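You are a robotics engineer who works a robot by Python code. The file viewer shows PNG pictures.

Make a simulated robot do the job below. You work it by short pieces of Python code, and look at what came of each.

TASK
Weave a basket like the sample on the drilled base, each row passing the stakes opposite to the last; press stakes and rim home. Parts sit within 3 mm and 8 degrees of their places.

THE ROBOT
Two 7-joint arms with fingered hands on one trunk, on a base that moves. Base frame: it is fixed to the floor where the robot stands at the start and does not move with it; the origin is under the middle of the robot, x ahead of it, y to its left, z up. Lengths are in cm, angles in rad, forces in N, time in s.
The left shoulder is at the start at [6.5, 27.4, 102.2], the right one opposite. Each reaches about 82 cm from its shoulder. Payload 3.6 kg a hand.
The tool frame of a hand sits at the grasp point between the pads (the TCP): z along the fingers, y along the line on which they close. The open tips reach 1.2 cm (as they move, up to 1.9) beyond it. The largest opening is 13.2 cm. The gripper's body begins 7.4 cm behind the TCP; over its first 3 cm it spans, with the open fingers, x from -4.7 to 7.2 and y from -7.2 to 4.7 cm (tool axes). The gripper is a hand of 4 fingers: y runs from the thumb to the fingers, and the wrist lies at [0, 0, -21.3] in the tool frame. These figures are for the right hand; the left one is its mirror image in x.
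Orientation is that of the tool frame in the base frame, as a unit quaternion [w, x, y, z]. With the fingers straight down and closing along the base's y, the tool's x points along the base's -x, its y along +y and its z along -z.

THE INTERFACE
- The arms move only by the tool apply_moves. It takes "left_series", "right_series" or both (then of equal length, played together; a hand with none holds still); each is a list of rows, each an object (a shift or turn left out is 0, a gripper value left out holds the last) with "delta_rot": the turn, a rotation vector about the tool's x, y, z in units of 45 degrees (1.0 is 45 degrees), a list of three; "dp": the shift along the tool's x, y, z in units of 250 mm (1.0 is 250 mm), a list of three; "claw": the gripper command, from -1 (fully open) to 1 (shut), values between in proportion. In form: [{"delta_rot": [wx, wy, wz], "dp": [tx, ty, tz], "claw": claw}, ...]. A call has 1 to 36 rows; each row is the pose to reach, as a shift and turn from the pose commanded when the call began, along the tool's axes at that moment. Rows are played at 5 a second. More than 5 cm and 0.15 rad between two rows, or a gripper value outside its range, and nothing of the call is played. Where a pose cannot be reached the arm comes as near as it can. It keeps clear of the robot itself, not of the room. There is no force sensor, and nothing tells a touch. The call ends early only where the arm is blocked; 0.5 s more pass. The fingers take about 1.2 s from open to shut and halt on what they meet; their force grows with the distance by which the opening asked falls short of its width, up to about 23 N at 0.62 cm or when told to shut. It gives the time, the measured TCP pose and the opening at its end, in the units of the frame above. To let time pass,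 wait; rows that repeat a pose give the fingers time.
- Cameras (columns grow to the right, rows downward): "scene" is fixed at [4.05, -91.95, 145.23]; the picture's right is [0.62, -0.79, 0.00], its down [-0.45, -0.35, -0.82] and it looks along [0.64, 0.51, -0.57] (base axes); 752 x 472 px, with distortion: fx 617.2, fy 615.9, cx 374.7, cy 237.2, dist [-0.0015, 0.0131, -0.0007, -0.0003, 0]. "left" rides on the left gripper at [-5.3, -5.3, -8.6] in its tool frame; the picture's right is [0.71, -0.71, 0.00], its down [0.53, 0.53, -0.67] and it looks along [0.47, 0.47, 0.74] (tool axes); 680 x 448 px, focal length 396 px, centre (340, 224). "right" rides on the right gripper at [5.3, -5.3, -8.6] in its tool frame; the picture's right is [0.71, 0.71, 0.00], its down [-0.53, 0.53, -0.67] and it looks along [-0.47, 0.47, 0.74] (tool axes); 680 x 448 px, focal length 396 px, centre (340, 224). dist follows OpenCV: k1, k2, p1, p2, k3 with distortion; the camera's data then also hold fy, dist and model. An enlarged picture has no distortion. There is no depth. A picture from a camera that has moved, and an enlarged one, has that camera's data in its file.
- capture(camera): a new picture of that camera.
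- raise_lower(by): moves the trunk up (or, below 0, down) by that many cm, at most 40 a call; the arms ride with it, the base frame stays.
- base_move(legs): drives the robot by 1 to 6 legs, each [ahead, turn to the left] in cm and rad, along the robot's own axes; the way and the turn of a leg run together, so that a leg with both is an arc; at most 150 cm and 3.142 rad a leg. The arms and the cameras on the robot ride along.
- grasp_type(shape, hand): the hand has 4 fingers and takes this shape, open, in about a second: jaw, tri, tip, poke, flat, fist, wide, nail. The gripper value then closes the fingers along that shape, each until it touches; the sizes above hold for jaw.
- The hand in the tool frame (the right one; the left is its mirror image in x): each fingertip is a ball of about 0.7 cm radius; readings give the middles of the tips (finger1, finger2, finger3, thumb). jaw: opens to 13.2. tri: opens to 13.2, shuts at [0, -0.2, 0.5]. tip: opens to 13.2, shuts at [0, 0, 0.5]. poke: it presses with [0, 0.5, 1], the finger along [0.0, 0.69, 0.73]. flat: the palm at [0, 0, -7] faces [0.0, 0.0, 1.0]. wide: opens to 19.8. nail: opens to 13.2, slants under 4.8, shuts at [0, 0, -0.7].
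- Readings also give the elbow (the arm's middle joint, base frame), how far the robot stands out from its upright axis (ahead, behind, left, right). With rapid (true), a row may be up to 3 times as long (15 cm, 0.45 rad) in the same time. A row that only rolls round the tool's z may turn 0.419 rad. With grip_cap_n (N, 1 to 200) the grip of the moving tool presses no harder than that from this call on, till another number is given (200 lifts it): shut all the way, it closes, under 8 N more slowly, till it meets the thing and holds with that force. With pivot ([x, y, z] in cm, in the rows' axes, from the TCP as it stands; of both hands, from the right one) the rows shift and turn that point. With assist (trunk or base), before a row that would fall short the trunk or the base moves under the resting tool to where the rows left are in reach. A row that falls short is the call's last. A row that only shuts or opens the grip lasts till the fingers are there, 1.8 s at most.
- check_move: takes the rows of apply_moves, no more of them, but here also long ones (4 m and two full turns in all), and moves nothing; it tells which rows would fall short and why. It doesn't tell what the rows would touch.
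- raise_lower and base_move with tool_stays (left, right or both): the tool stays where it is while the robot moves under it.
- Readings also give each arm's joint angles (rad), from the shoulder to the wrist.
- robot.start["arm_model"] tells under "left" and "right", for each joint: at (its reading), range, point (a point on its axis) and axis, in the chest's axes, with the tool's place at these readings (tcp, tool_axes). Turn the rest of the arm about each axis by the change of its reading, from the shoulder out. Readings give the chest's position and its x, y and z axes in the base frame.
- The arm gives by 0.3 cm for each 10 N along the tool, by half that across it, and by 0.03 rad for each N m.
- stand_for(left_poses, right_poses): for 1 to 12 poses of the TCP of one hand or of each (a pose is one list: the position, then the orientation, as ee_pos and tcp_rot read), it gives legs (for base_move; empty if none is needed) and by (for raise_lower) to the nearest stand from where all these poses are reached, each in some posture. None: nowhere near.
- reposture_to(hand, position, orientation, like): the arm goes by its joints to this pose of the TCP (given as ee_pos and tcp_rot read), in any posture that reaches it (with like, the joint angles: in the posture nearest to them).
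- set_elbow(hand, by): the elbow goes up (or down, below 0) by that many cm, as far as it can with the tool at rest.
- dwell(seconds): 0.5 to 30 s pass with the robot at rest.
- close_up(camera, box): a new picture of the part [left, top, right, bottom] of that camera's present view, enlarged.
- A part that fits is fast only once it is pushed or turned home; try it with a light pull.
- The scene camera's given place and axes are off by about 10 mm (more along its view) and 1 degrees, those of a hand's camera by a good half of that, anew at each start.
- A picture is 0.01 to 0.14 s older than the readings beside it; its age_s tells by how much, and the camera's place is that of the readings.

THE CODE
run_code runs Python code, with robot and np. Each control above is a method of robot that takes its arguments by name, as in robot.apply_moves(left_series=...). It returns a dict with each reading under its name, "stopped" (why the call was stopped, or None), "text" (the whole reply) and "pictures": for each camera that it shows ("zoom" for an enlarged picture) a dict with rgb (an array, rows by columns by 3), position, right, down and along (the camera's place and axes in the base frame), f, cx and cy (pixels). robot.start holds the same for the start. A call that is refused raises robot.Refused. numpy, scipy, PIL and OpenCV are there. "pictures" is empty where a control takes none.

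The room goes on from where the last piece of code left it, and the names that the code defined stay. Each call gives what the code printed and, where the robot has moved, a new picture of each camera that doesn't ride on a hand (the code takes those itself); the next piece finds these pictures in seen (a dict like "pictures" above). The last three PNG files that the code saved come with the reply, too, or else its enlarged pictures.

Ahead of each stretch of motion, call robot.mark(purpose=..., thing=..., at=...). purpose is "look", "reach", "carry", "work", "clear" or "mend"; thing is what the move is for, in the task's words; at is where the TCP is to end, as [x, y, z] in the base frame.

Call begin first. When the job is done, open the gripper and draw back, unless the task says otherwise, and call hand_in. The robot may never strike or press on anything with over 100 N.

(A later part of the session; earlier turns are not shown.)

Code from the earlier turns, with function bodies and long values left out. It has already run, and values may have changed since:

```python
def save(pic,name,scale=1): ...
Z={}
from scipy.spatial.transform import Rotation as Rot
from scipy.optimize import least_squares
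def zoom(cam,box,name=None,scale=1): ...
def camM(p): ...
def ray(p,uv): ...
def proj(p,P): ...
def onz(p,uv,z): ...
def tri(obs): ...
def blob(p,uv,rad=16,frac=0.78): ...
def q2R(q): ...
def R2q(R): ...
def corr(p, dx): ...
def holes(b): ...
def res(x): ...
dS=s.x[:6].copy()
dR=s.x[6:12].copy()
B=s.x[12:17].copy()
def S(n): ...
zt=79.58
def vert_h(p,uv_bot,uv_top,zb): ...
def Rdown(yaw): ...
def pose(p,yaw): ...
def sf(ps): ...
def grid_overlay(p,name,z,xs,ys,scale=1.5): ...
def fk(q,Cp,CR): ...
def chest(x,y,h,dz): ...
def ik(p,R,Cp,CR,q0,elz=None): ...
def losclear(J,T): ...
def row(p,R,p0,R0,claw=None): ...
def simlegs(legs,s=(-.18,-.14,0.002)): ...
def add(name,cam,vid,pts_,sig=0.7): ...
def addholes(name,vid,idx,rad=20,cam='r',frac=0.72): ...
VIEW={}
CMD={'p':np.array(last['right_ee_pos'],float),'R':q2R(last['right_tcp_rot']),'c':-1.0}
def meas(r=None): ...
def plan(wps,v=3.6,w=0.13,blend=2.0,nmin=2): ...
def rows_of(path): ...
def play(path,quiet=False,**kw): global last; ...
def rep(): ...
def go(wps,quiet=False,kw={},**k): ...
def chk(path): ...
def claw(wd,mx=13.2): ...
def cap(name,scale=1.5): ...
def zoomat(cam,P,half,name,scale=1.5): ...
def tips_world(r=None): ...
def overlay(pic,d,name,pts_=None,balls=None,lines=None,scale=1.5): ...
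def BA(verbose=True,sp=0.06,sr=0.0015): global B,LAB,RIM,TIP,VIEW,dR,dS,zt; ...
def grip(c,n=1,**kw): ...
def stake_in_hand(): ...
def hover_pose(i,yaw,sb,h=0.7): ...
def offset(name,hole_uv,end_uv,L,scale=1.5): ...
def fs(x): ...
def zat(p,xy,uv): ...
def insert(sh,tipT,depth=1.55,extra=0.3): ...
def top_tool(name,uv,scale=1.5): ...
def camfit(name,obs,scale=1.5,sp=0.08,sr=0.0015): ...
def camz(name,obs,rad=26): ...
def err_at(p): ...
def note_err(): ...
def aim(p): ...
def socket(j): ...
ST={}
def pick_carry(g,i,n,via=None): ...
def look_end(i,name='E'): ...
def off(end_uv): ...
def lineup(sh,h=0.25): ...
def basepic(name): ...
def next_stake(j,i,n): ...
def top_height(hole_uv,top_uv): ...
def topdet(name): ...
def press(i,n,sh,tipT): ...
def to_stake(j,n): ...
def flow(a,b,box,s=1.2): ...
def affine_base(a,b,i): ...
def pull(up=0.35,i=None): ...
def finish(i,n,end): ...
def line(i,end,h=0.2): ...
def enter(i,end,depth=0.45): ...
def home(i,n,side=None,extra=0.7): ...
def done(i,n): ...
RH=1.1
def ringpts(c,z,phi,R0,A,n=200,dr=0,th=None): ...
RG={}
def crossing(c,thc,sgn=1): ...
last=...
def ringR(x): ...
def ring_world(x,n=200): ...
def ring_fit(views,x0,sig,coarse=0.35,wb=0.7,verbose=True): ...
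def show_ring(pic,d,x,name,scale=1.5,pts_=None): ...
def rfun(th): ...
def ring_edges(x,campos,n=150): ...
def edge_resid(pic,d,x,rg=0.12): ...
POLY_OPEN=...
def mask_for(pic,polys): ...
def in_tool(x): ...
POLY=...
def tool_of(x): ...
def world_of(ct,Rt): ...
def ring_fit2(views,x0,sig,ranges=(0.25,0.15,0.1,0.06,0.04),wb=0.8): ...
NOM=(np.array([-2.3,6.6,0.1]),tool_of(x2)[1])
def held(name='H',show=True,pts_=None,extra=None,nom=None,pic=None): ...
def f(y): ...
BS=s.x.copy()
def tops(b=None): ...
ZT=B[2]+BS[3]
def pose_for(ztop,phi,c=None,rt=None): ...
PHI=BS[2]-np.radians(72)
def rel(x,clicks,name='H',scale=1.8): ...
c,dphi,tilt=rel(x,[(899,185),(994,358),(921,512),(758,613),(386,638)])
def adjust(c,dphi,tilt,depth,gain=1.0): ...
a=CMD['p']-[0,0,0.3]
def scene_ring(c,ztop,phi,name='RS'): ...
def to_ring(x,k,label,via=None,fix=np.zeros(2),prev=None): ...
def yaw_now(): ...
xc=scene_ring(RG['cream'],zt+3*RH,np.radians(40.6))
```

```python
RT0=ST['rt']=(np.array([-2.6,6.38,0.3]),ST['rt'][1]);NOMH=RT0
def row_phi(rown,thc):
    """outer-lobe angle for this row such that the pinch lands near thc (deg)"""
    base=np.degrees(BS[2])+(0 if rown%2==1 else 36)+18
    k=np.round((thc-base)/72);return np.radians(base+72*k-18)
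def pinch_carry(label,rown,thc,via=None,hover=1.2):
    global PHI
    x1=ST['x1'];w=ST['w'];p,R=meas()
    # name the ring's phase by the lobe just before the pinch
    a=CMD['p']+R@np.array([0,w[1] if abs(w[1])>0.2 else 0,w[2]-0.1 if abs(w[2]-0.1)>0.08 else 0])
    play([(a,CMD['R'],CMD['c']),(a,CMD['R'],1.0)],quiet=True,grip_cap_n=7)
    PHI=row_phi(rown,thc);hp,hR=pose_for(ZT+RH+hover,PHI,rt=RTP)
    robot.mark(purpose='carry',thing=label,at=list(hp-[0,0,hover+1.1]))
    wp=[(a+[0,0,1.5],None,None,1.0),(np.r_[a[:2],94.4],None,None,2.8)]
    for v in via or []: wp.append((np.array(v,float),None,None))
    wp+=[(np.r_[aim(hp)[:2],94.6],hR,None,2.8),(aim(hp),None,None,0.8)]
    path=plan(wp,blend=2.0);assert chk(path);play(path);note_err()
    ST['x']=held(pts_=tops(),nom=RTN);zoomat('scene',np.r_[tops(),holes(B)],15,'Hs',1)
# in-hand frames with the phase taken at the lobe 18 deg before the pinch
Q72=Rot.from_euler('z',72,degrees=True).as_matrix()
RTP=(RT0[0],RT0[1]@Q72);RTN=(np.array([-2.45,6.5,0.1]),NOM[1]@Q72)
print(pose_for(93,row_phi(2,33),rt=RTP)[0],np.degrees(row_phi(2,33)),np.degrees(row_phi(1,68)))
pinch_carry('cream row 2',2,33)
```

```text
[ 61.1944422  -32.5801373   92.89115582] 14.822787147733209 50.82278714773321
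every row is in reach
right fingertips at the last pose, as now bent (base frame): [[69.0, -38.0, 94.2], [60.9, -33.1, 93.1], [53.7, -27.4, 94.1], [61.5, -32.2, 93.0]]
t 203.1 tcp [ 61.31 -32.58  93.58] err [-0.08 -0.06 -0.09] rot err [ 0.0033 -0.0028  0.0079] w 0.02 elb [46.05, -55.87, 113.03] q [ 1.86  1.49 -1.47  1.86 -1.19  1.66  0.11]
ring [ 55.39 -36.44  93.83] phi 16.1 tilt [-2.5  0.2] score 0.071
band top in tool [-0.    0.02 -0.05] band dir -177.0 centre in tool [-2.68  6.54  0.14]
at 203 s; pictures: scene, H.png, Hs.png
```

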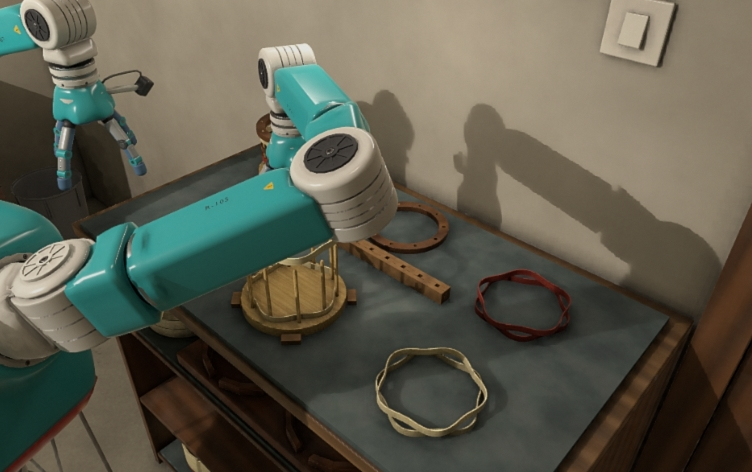

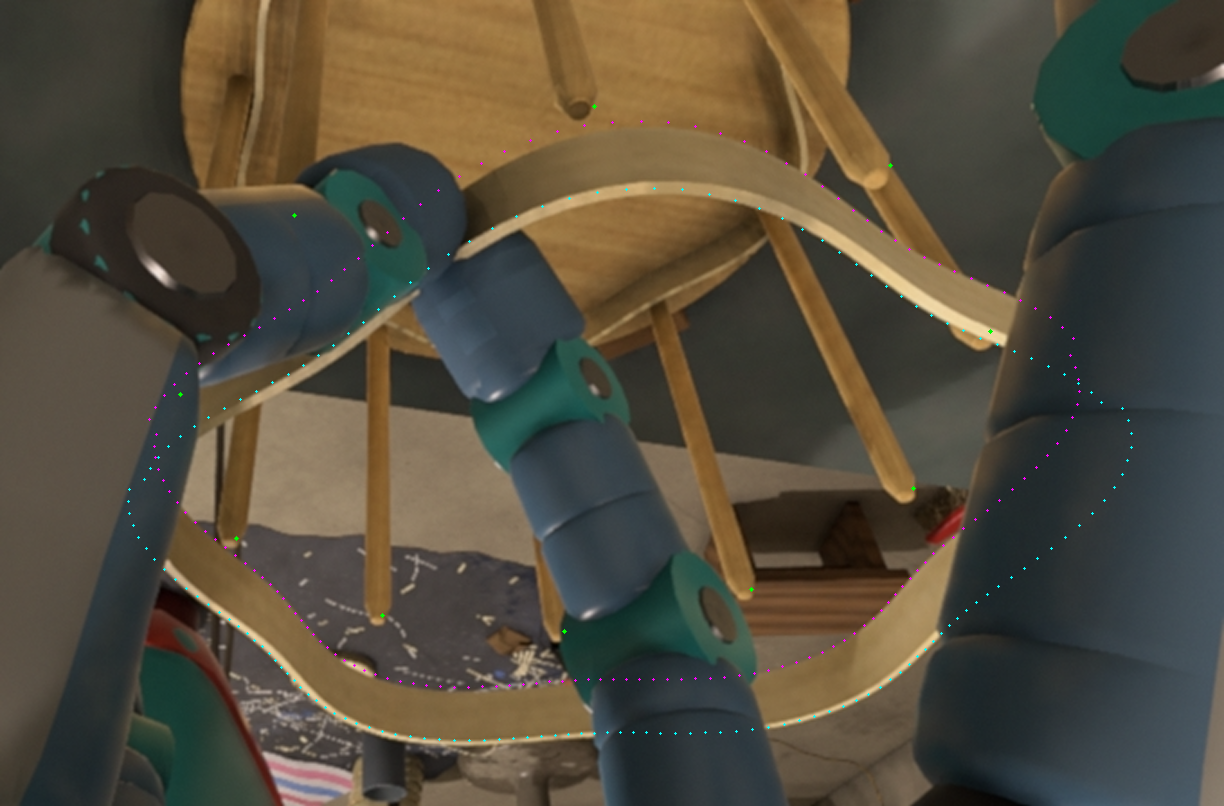

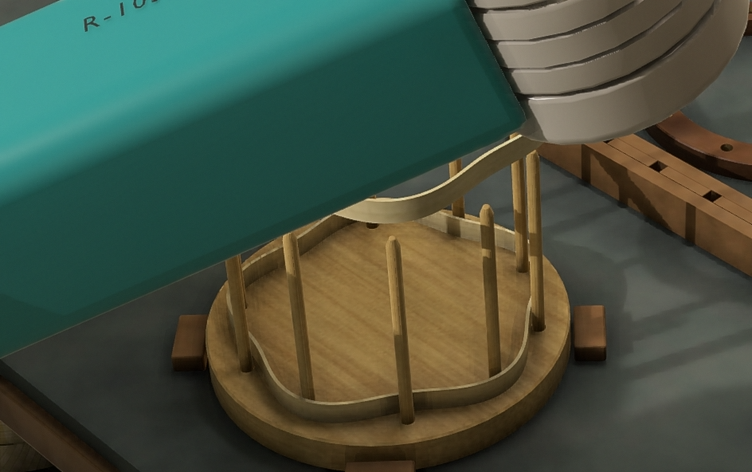

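```python
def polish(x,V,n=14,amp=1.0,verbose=True):
    rs=np.random.RandomState(1);best=ring_fit2(V,x,[.4,.4,.4,.06,.06,.06],ranges=(0.06,0.04))[::-1]
    for t in range(n):
        st=best[1]+rs.randn(6)*np.array([.15,.15,.15,.015,.02,.02])*amp
        y,sc=ring_fit2(V,st,[.4,.4,.4,.06,.06,.06],ranges=(0.25,0.15,0.08,0.05,0.04))
        if sc>best[0]:best=(sc,y)
    sc,x=best
    if verbose:print('polished',x[:3].round(2),'phi',np.degrees(x[3]).round(1),'tilt',np.degrees(x[4:]).round(1),'score',round(sc,3))
    return x
V=[(Z['H'],dR,mask_for(Z['H'],POLY))]
x=polish(ST['x'],V);in_tool(x);show_ring(Z['H'],dR,x,'H',1.8,tops());show_ring(Z['Hs'],dS,x,'Hs',1.5,tops())
```

```text
polished [ 55.33 -36.58  93.84] phi 16.0 tilt [-1.8  0.5] score 0.076
band top in tool [-0.    0.18 -0.08] band dir -177.4 centre in tool [-2.65  6.69  0.14]
at 203 s; pictures: H.png, Hs.png
```

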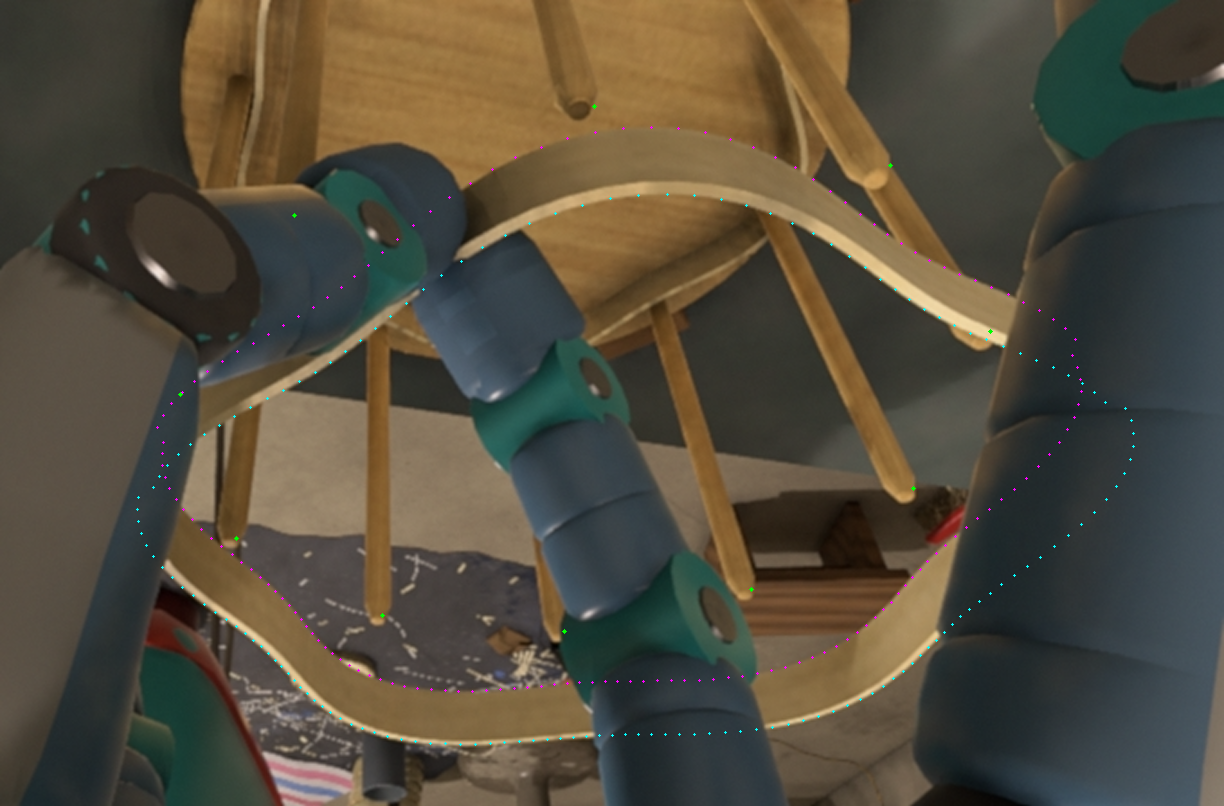

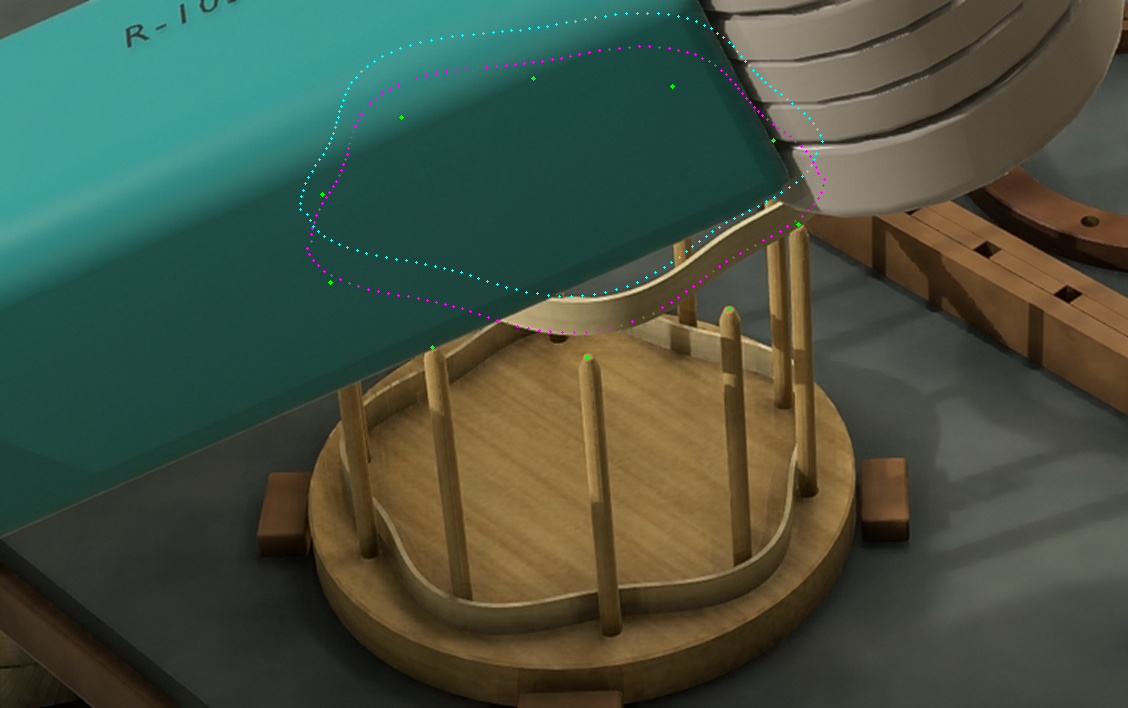

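```python
_held=held
def held(name='H',pts_=None,nom=None,**k):
    x=_held(name,show=False,nom=nom,**k);x=polish(x,[(Z[name],dR,mask_for(Z[name],POLY))]);ST['rt']=tool_of(x);show_ring(Z[name],dR,x,name,1.8,pts_);return x
def lower(x,clicks,depth=1.0):
    c,dphi,tilt=rel(x,clicks);rt=ST['rt']
    go(adjust(c,dphi,tilt,depth),blend=0.8);ST['x']=held(pts_=tops(),nom=rt);zoomat('scene',tops(),15,'Hs',1)
ST['rt']=tool_of(x)
lower(x,[(579,109),(876,180),(905,495),(743,594),(376,620),(232,543)])
```

```text
[np.int64(1), np.int64(2), np.int64(4), np.int64(5), np.int64(7), np.int64(8)] resid 0.09 off [ 0.09 -0.39] bottom over tops 1.31 dphi 1.2 tilt [-1.7  0.4]
t 204.9 tcp [ 61.15 -32.26  91.35] err [-0.24 -0.01 -0.18] rot err [-0.0011  0.0013  0.0037] w 0.02 elb [45.64, -56.12, 112.24] q [ 1.81  1.5  -1.48  1.9  -1.21  1.58  0.14]
ring [ 55.39 -36.19  91.43] phi 15.1 tilt [ 0.1 -0. ] score 0.073
band top in tool [ 0.    0.03 -0.09] band dir -179.9 centre in tool [-2.35  6.57  0.19]
polished [ 55.45 -36.14  91.52] phi 15.0 tilt [-0.3 -0.3] score 0.075
at 205 s; pictures: scene, H.png, Hs.png
```

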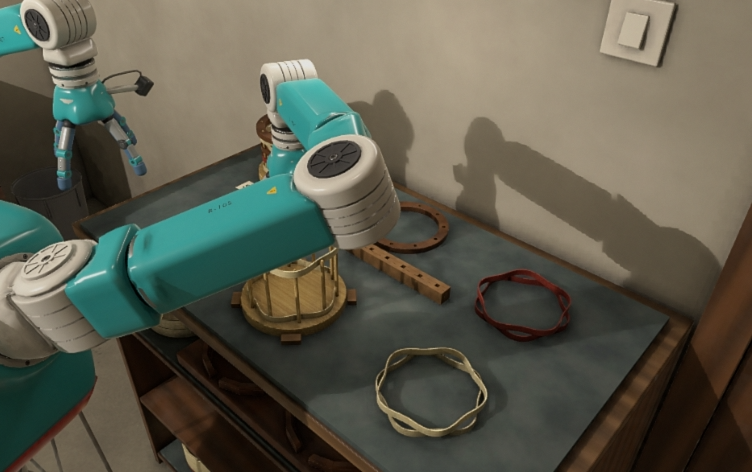

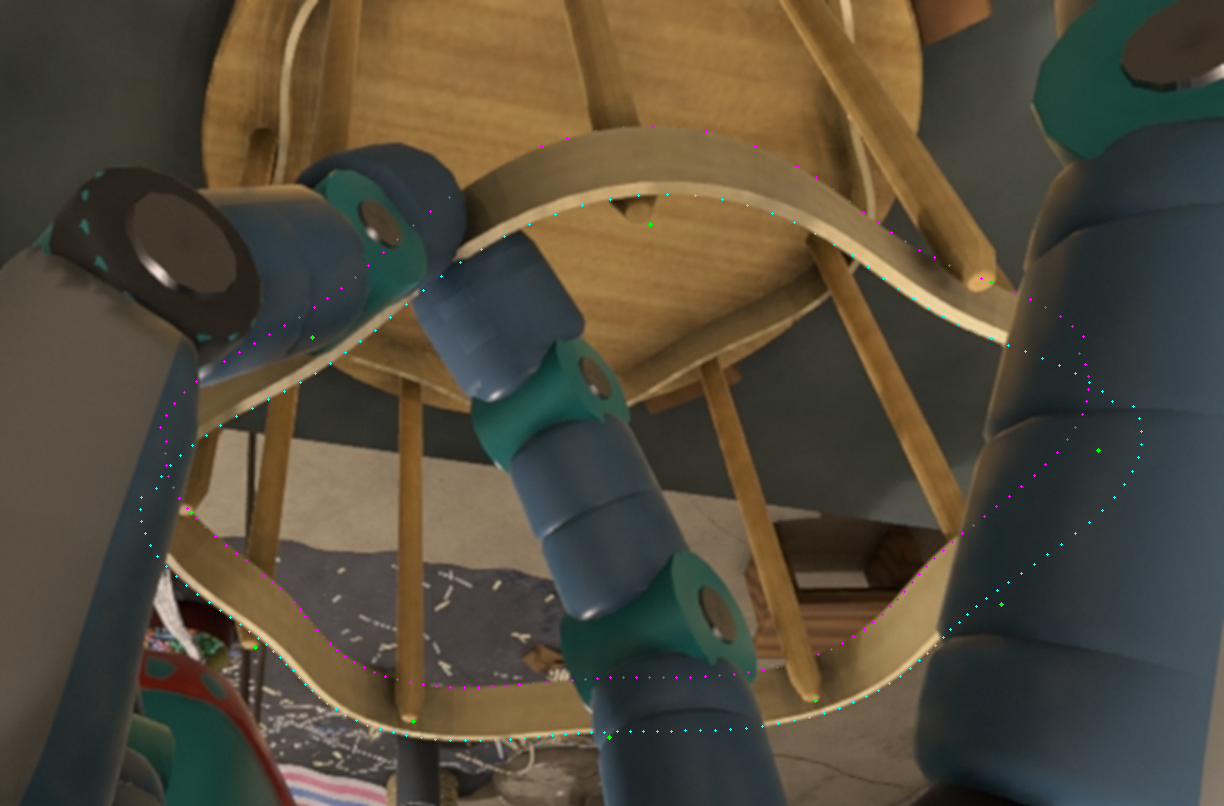

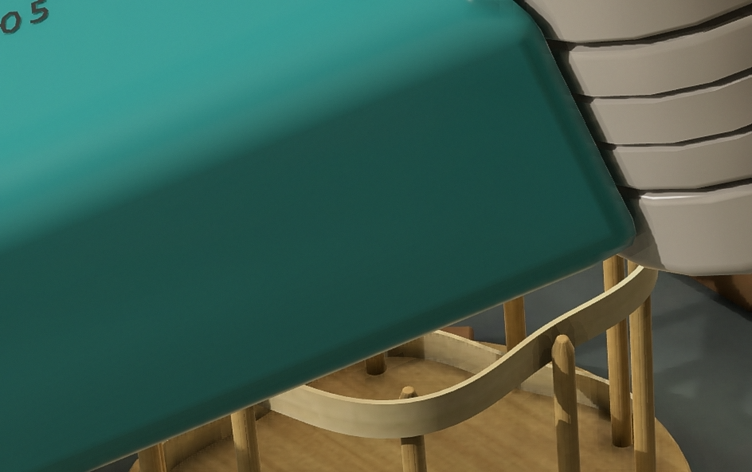

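```python
def release(label,rown):
    robot.mark(purpose='clear',thing=label,at=list(meas()[0]-[0,0,0.3]))
    a=CMD['p']-[0,0,0.3];play([(a,CMD['R'],1.0),(a,CMD['R'],claw(2.4))])
    zoomat('scene',np.r_[tops(),holes(B)],15,'Hs',1);cap('C4',1)
    x0=np.array([BS[0],BS[1],B[2]+rown*RH,PHI,0,0]);show_ring(Z['Hs'],dS,x0,'Hs',1.5)
release('cream row 2',2)
xb=ring_fit([(Z['brown'],dS,None)],[*RG['brown'][:2],zt+2*RH,RG['brown'][2],0,0],[.3,.3,.01,.06,.001,.001],0.2)
for n,v in(('Rbrown',0),('R1brown',1)):ring_fit([(Z[n],dR+VIEW[v],None)],xb,[.3,.3,.1,.06,.001,.001],0.2)
```

```text
t 206.7 tcp [ 61.1  -32.28  91.19] err [-0.29 -0.03 -0.04] rot err [0.0007 0.0007 0.0017] w 2.28 elb [45.93, -56.4, 112.35] q [ 1.81  1.5  -1.48  1.9  -1.21  1.58  0.14]
ring [ 56.73 -13.55  81.56] phi 59.9 tilt [-0.  0.] score 0.075
ring [ 56.8  -13.49  81.43] phi 59.8 tilt [-0.  0.] score 0.077
ring [ 56.7  -13.55  81.58] phi 60.1 tilt [-0.1  0. ] score 0.079
at 207 s; pictures: scene, C4.png, Hs.png
```

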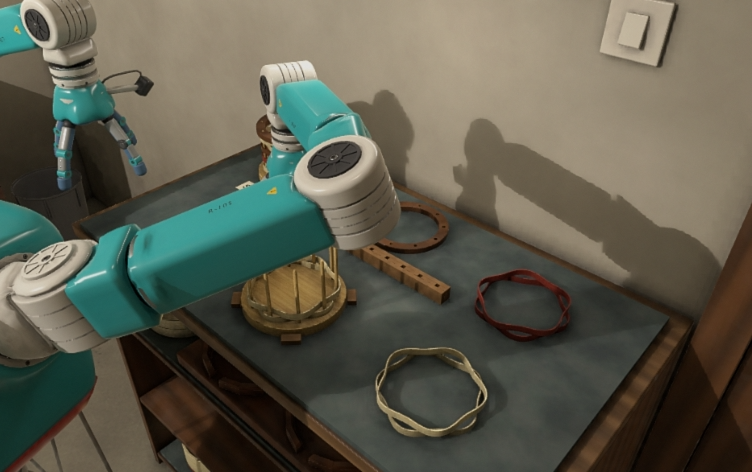

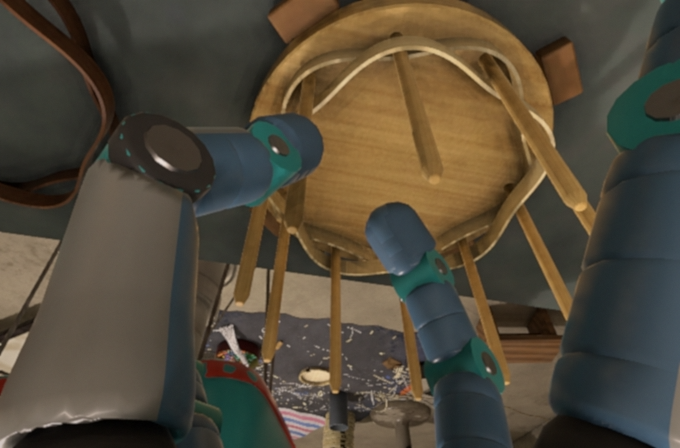

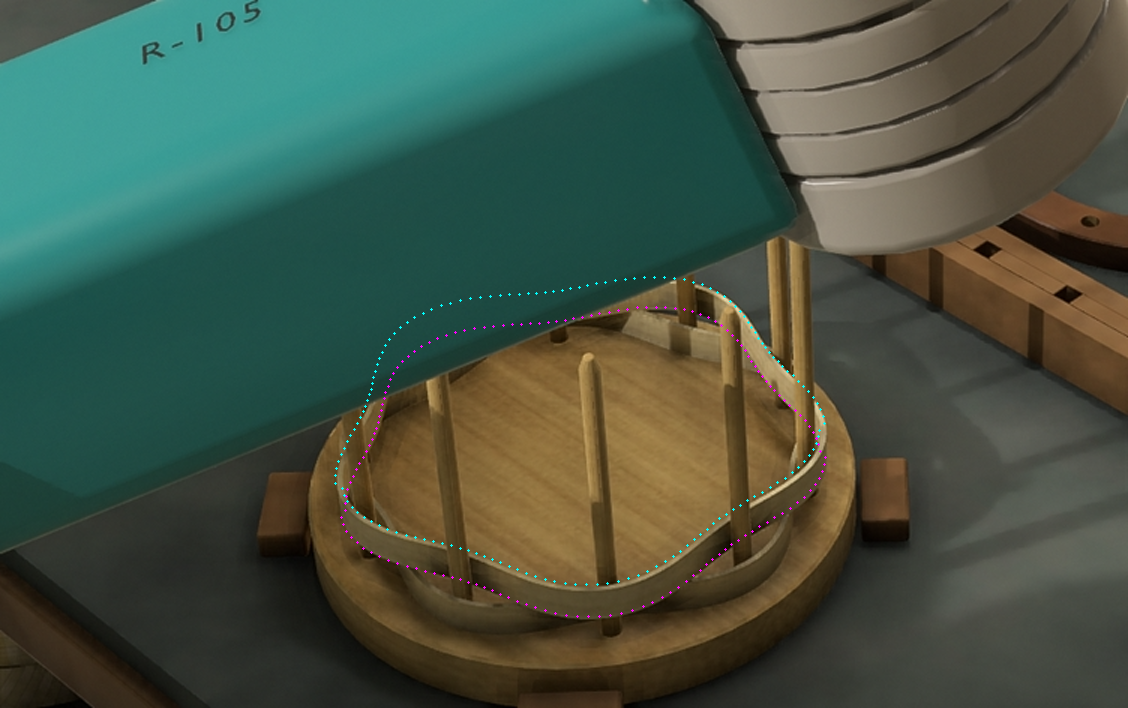

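```python
x1=to_ring(xb,-1,'brown row 3',via=[(63,-20,93.5)])
```

```text
grasp [ 63.69 -12.83  81.68] 115.6
every row is in reach
right fingertips at the last pose, as now bent (base frame): [[67.6, -20.8, 82.0], [61.9, -13.5, 81.1], [59.6, -4.3, 82.2], [65.3, -11.9, 81.1]]
t 210.2 tcp [ 63.61 -12.59  81.5 ] err [-0.27  0.01 -0.21] rot err [-0.0055 -0.0013  0.0072] w 2.31 elb [54.22, -39.64, 108.79] q [ 1.77  0.87 -1.59  1.58 -1.34  1.35  0.89]
ring [ 56.6  -13.52  81.56] phi 59.8 tilt [0. 0.] score 0.071
band top in tool [-0.    0.14 -0.06] band dir 179.1 centre in tool [-2.24  6.71 -0.06]
at 210 s; pictures: scene, G.png
```

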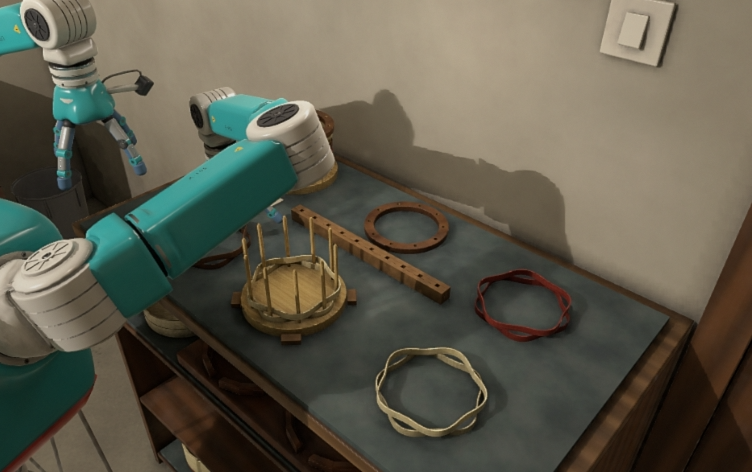

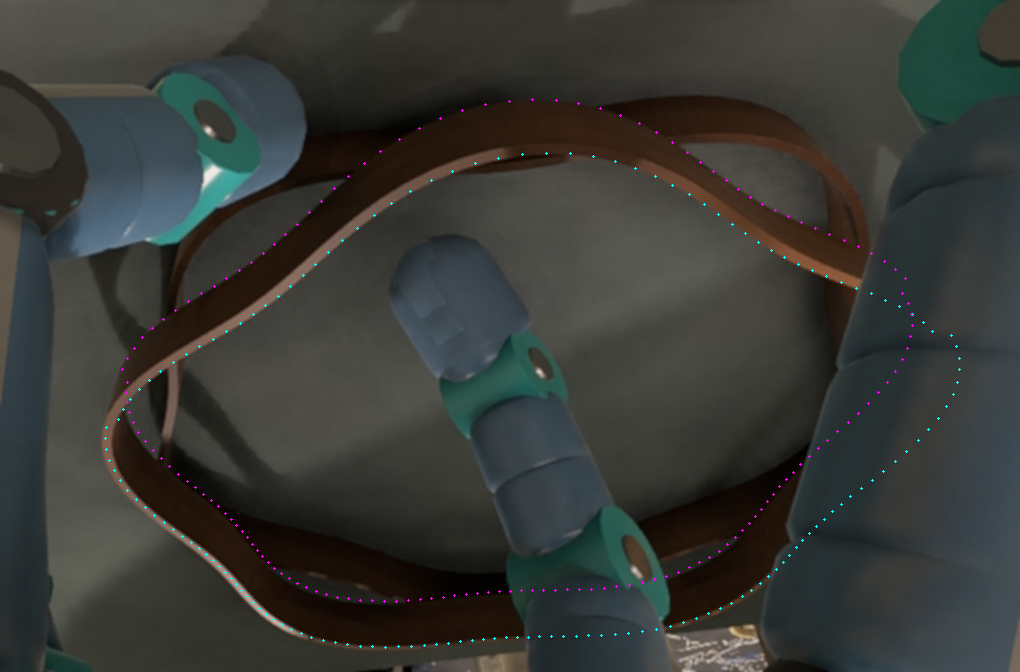

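```python
zoomat('scene',np.r_[tops(),holes(B)],14,'Sall',2);overlay(Z['Sall'],dS,'Sall',pts_=tops(),scale=2)
zoomat('scene',tops(),6,'Stop',2)
print((proj(corr(Z['Stop'],dS),tops())*2).round())
```

```text
[[ 682.   88.]
 [1070.  111.]
 [1350.  262.]
 [1419.  496.]
 [1228.  731.]
 [ 833.  867.]
 [ 399.  839.]
 [ 117.  659.]
 [  94.  413.]
 [ 315.  199.]]
at 210 s; pictures: Sall.png, Stop.png
```

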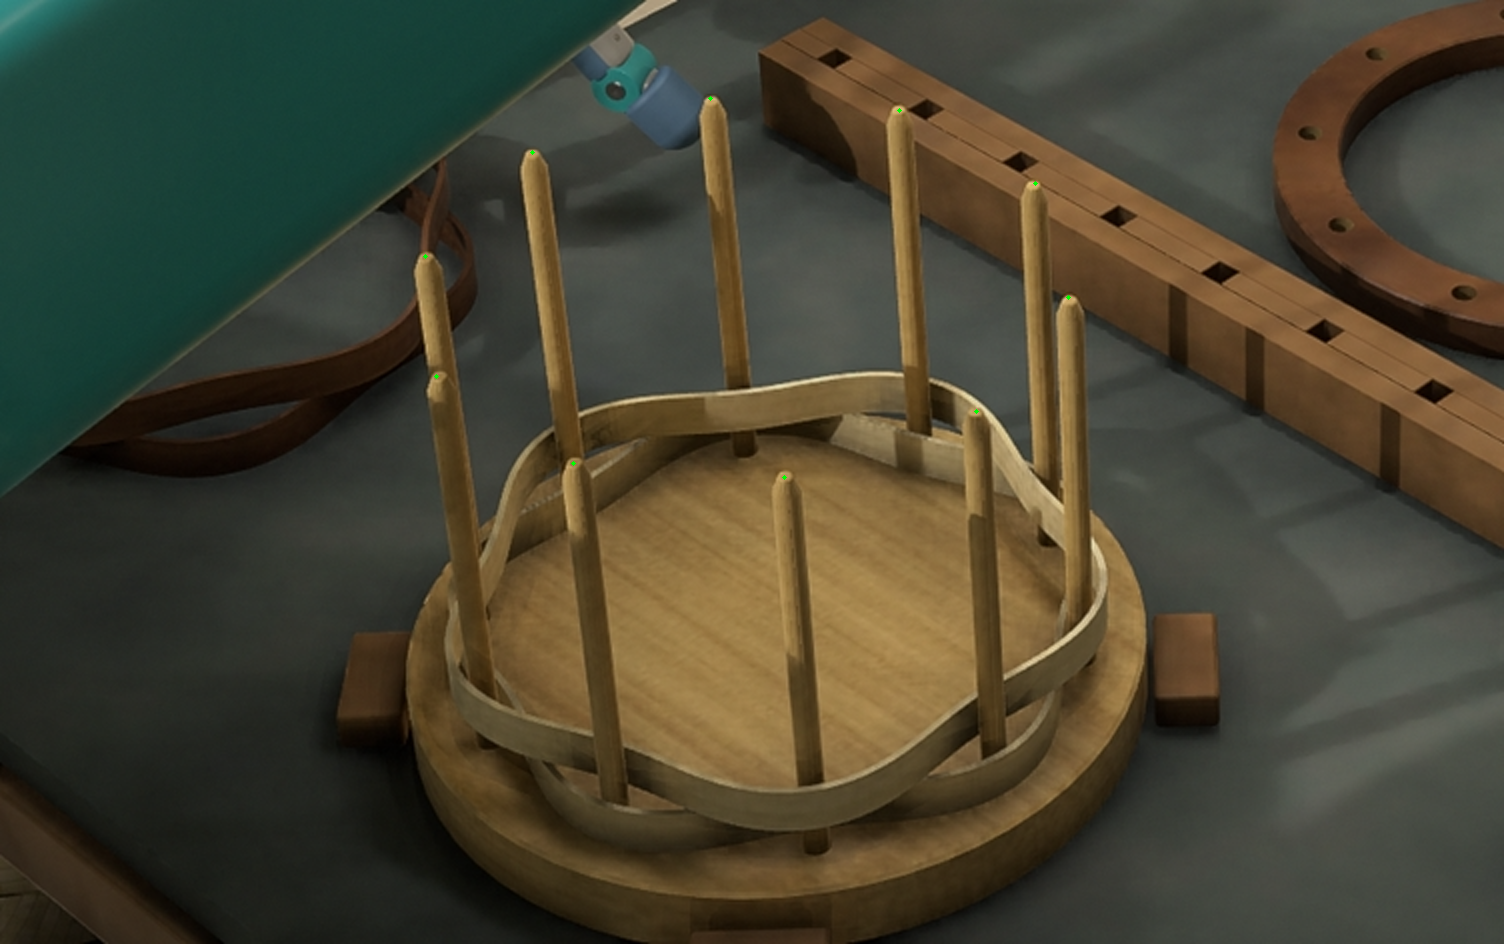

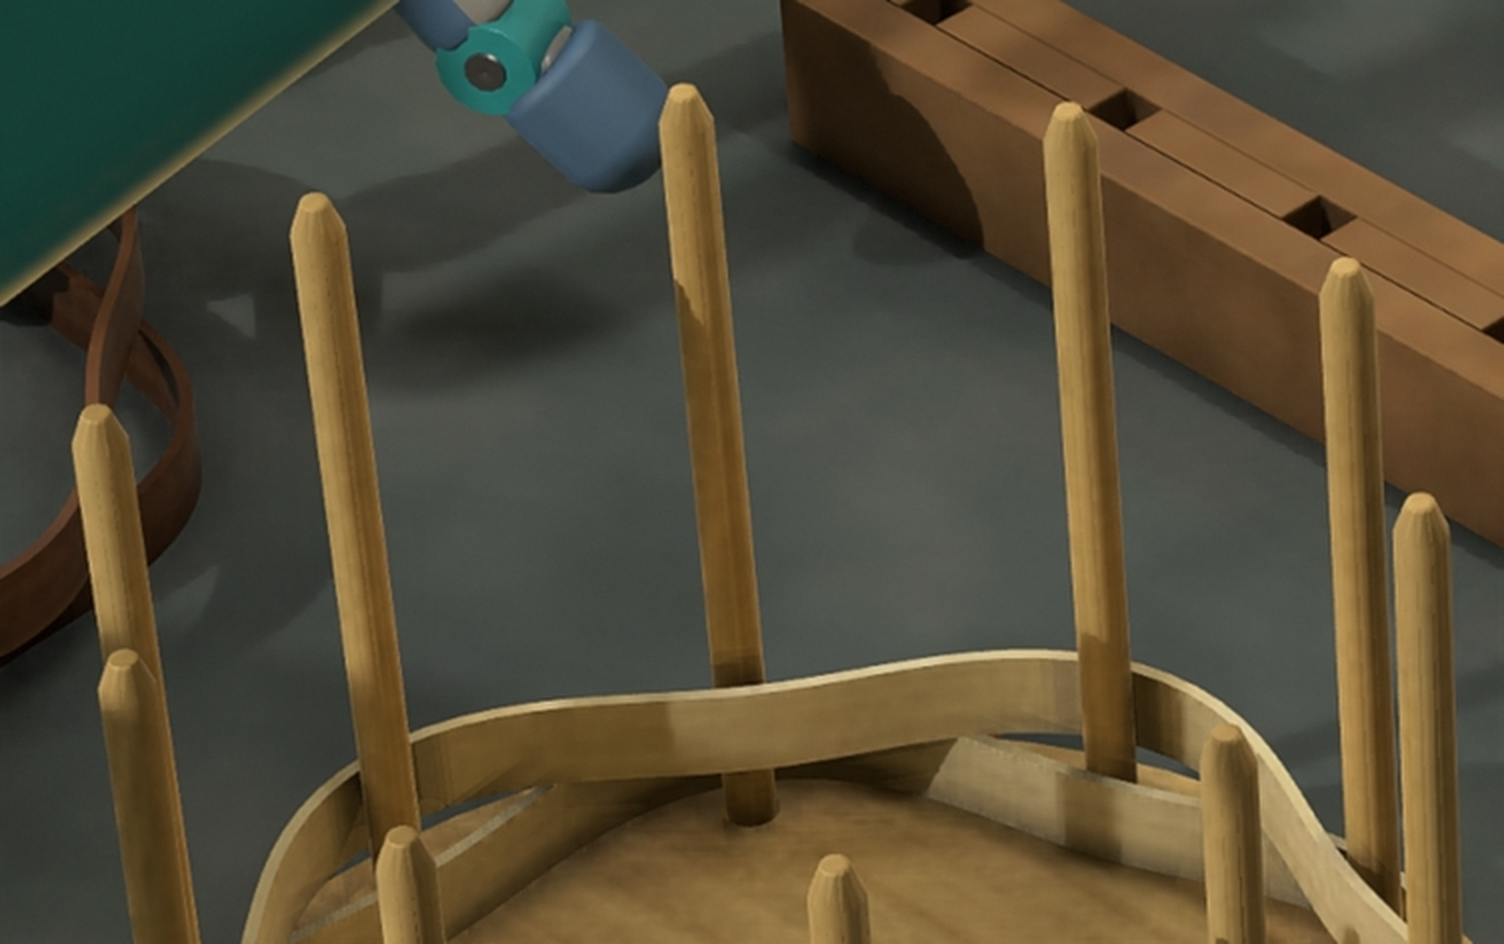

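```python
pS=corr(Z['Stop'],dS);obs=np.array([(682,92),(1067,110),(1345,265),(1420,500),(1226,732),(834,863),(401,834),(121,657),(96,412),(313,200)])/2
s=least_squares(lambda y:(proj(pS,tops([y[0],y[1],y[2],BS[3]]))-obs).ravel(),BS[:3]);BS[:3]=s.x;print(BS,np.abs(s.fun).max())
RTP=(np.array([-2.55,6.5,0.2]),Rot.from_rotvec([0,0,0]).as_matrix()@RTP[1])
pinch_carry('brown row 3',3,-3)
```

```text
[ 55.40197083 -36.307556     0.88769896  10.17688645] 2.3108463238403374
every row is in reach
right fingertips at the last pose, as now bent (base frame): [[65.4, -45.3, 93.9], [61.9, -36.9, 93.0], [59.3, -27.8, 94.2], [62.9, -36.5, 92.9]]
t 215.5 tcp [ 62.46 -36.68  93.55] err [-0.09 -0.09 -0.01] rot err [-0.0051 -0.005   0.0067] w 0.01 elb [44.38, -57.85, 112.62] q [ 1.84  1.57 -1.5   1.81 -1.18  1.65  0.6 ]
ring [ 55.33 -36.58  93.47] phi -19.8 tilt [-0.3 -0.1] score 0.073
band top in tool [-0.02  0.16  0.07] band dir -179.2 centre in tool [-2.46  6.68  0.47]
polished [ 55.32 -36.58  93.47] phi -19.8 tilt [-0.3 -0.1] score 0.073
at 216 s; pictures: scene, H.png, Hs.png
```

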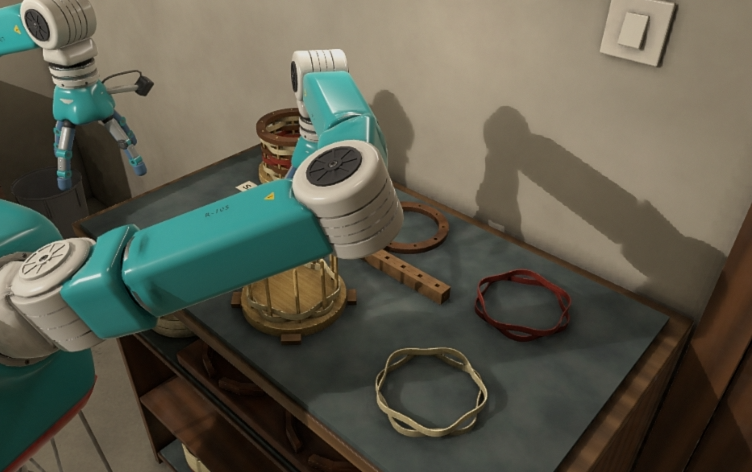

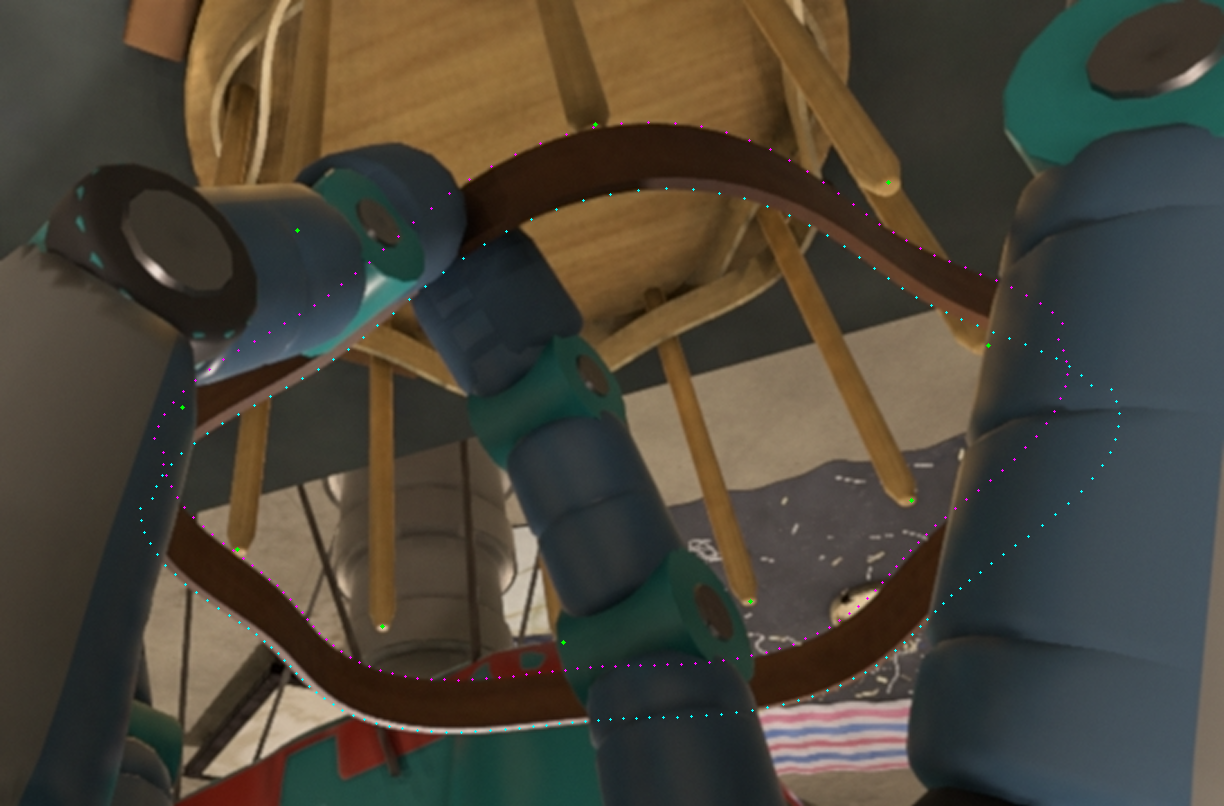

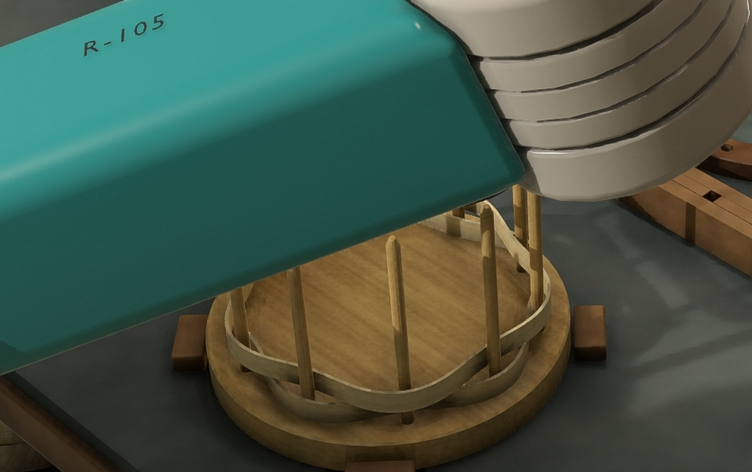

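```python
print(np.degrees(PHI));lower(ST['x'],[(887,186),(907,501),(748,602),(382,628),(239,552)])
```

```text
-21.138596346620986
[np.int64(3), np.int64(5), np.int64(6), np.int64(8), np.int64(9)] resid 0.03 off [ 0.   -0.32] bottom over tops 0.99 dphi 1.4 tilt [-0.4 -0.1]
t 217.2 tcp [ 62.45 -36.49  91.5 ] err [-0.09 -0.05 -0.06] rot err [ 0.001  -0.0082  0.01  ] w 0.01 elb [44.25, -58.16, 112.48] q [ 1.8   1.58 -1.52  1.84 -1.2   1.59  0.62]
ring [ 55.3  -36.34  91.27] phi -21.0 tilt [ 0.1 -0. ] score 0.07
band top in tool [0.02 0.21 0.24] band dir -179.5 centre in tool [-2.38  6.73  0.61]
polished [ 55.29 -36.33  91.3 ] phi -21.6 tilt [0.1 0.1] score 0.071
at 217 s; pictures: scene, H.png, Hs.png
```

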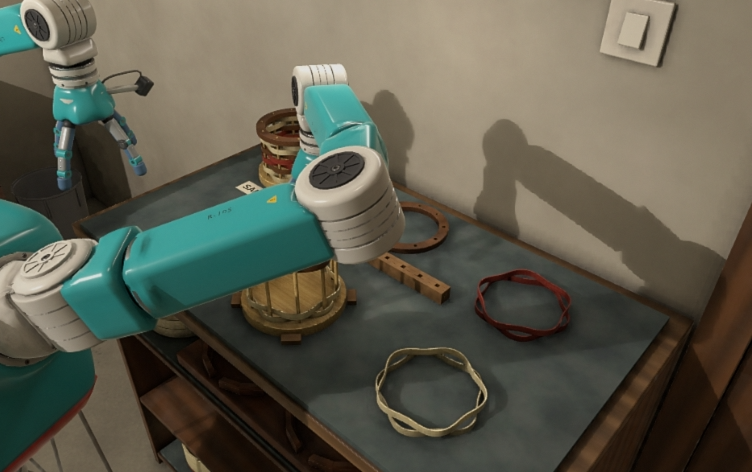

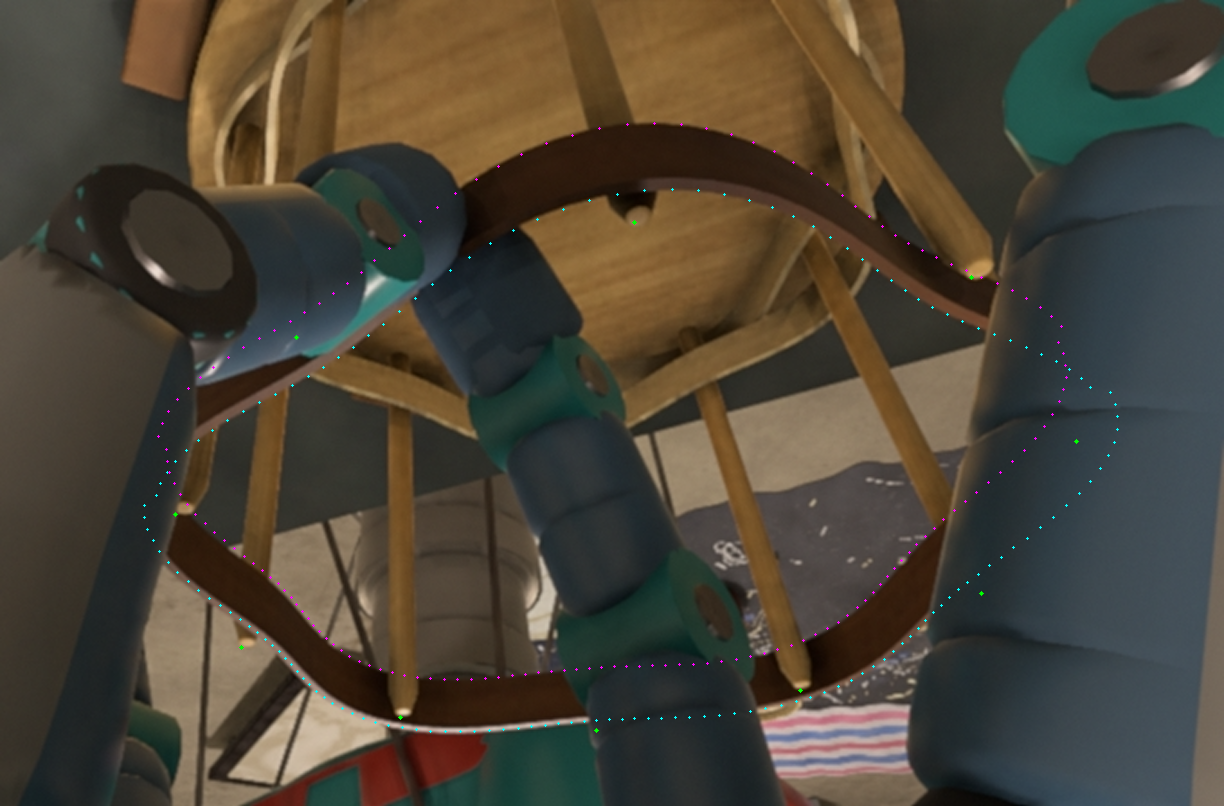

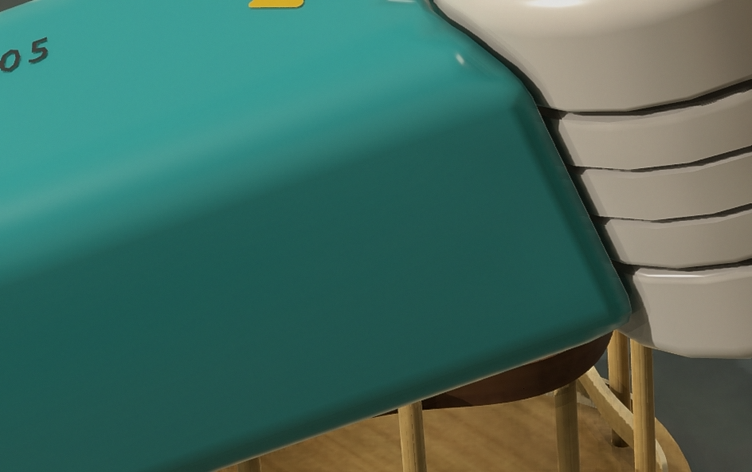

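```python
release('brown row 3',3)
xr=scene_ring(RG['red'],zt+2*RH,RG['red'][2])
print('rack end',onz(S('rackB'),np.array([(1000,848),(1076,787)])/2,zt+2.3))
```

```text
t 218.9 tcp [ 62.42 -36.54  91.32] err [-0.12 -0.1   0.06] rot err [ 0.001  -0.0082  0.01  ] w 2.44 elb [44.35, -57.97, 112.25] q [ 1.8   1.58 -1.52  1.84 -1.2   1.59  0.62]
ring [ 76.83 -65.99  81.56] phi 23.4 tilt [0. 0.] score 0.079
rack end [[ 69.50928143 -55.3253436   81.66728943]
 [ 71.88373012 -55.4927058   81.66728943]]
at 219 s; pictures: scene, C4.png, Hs.png, RS.png
```

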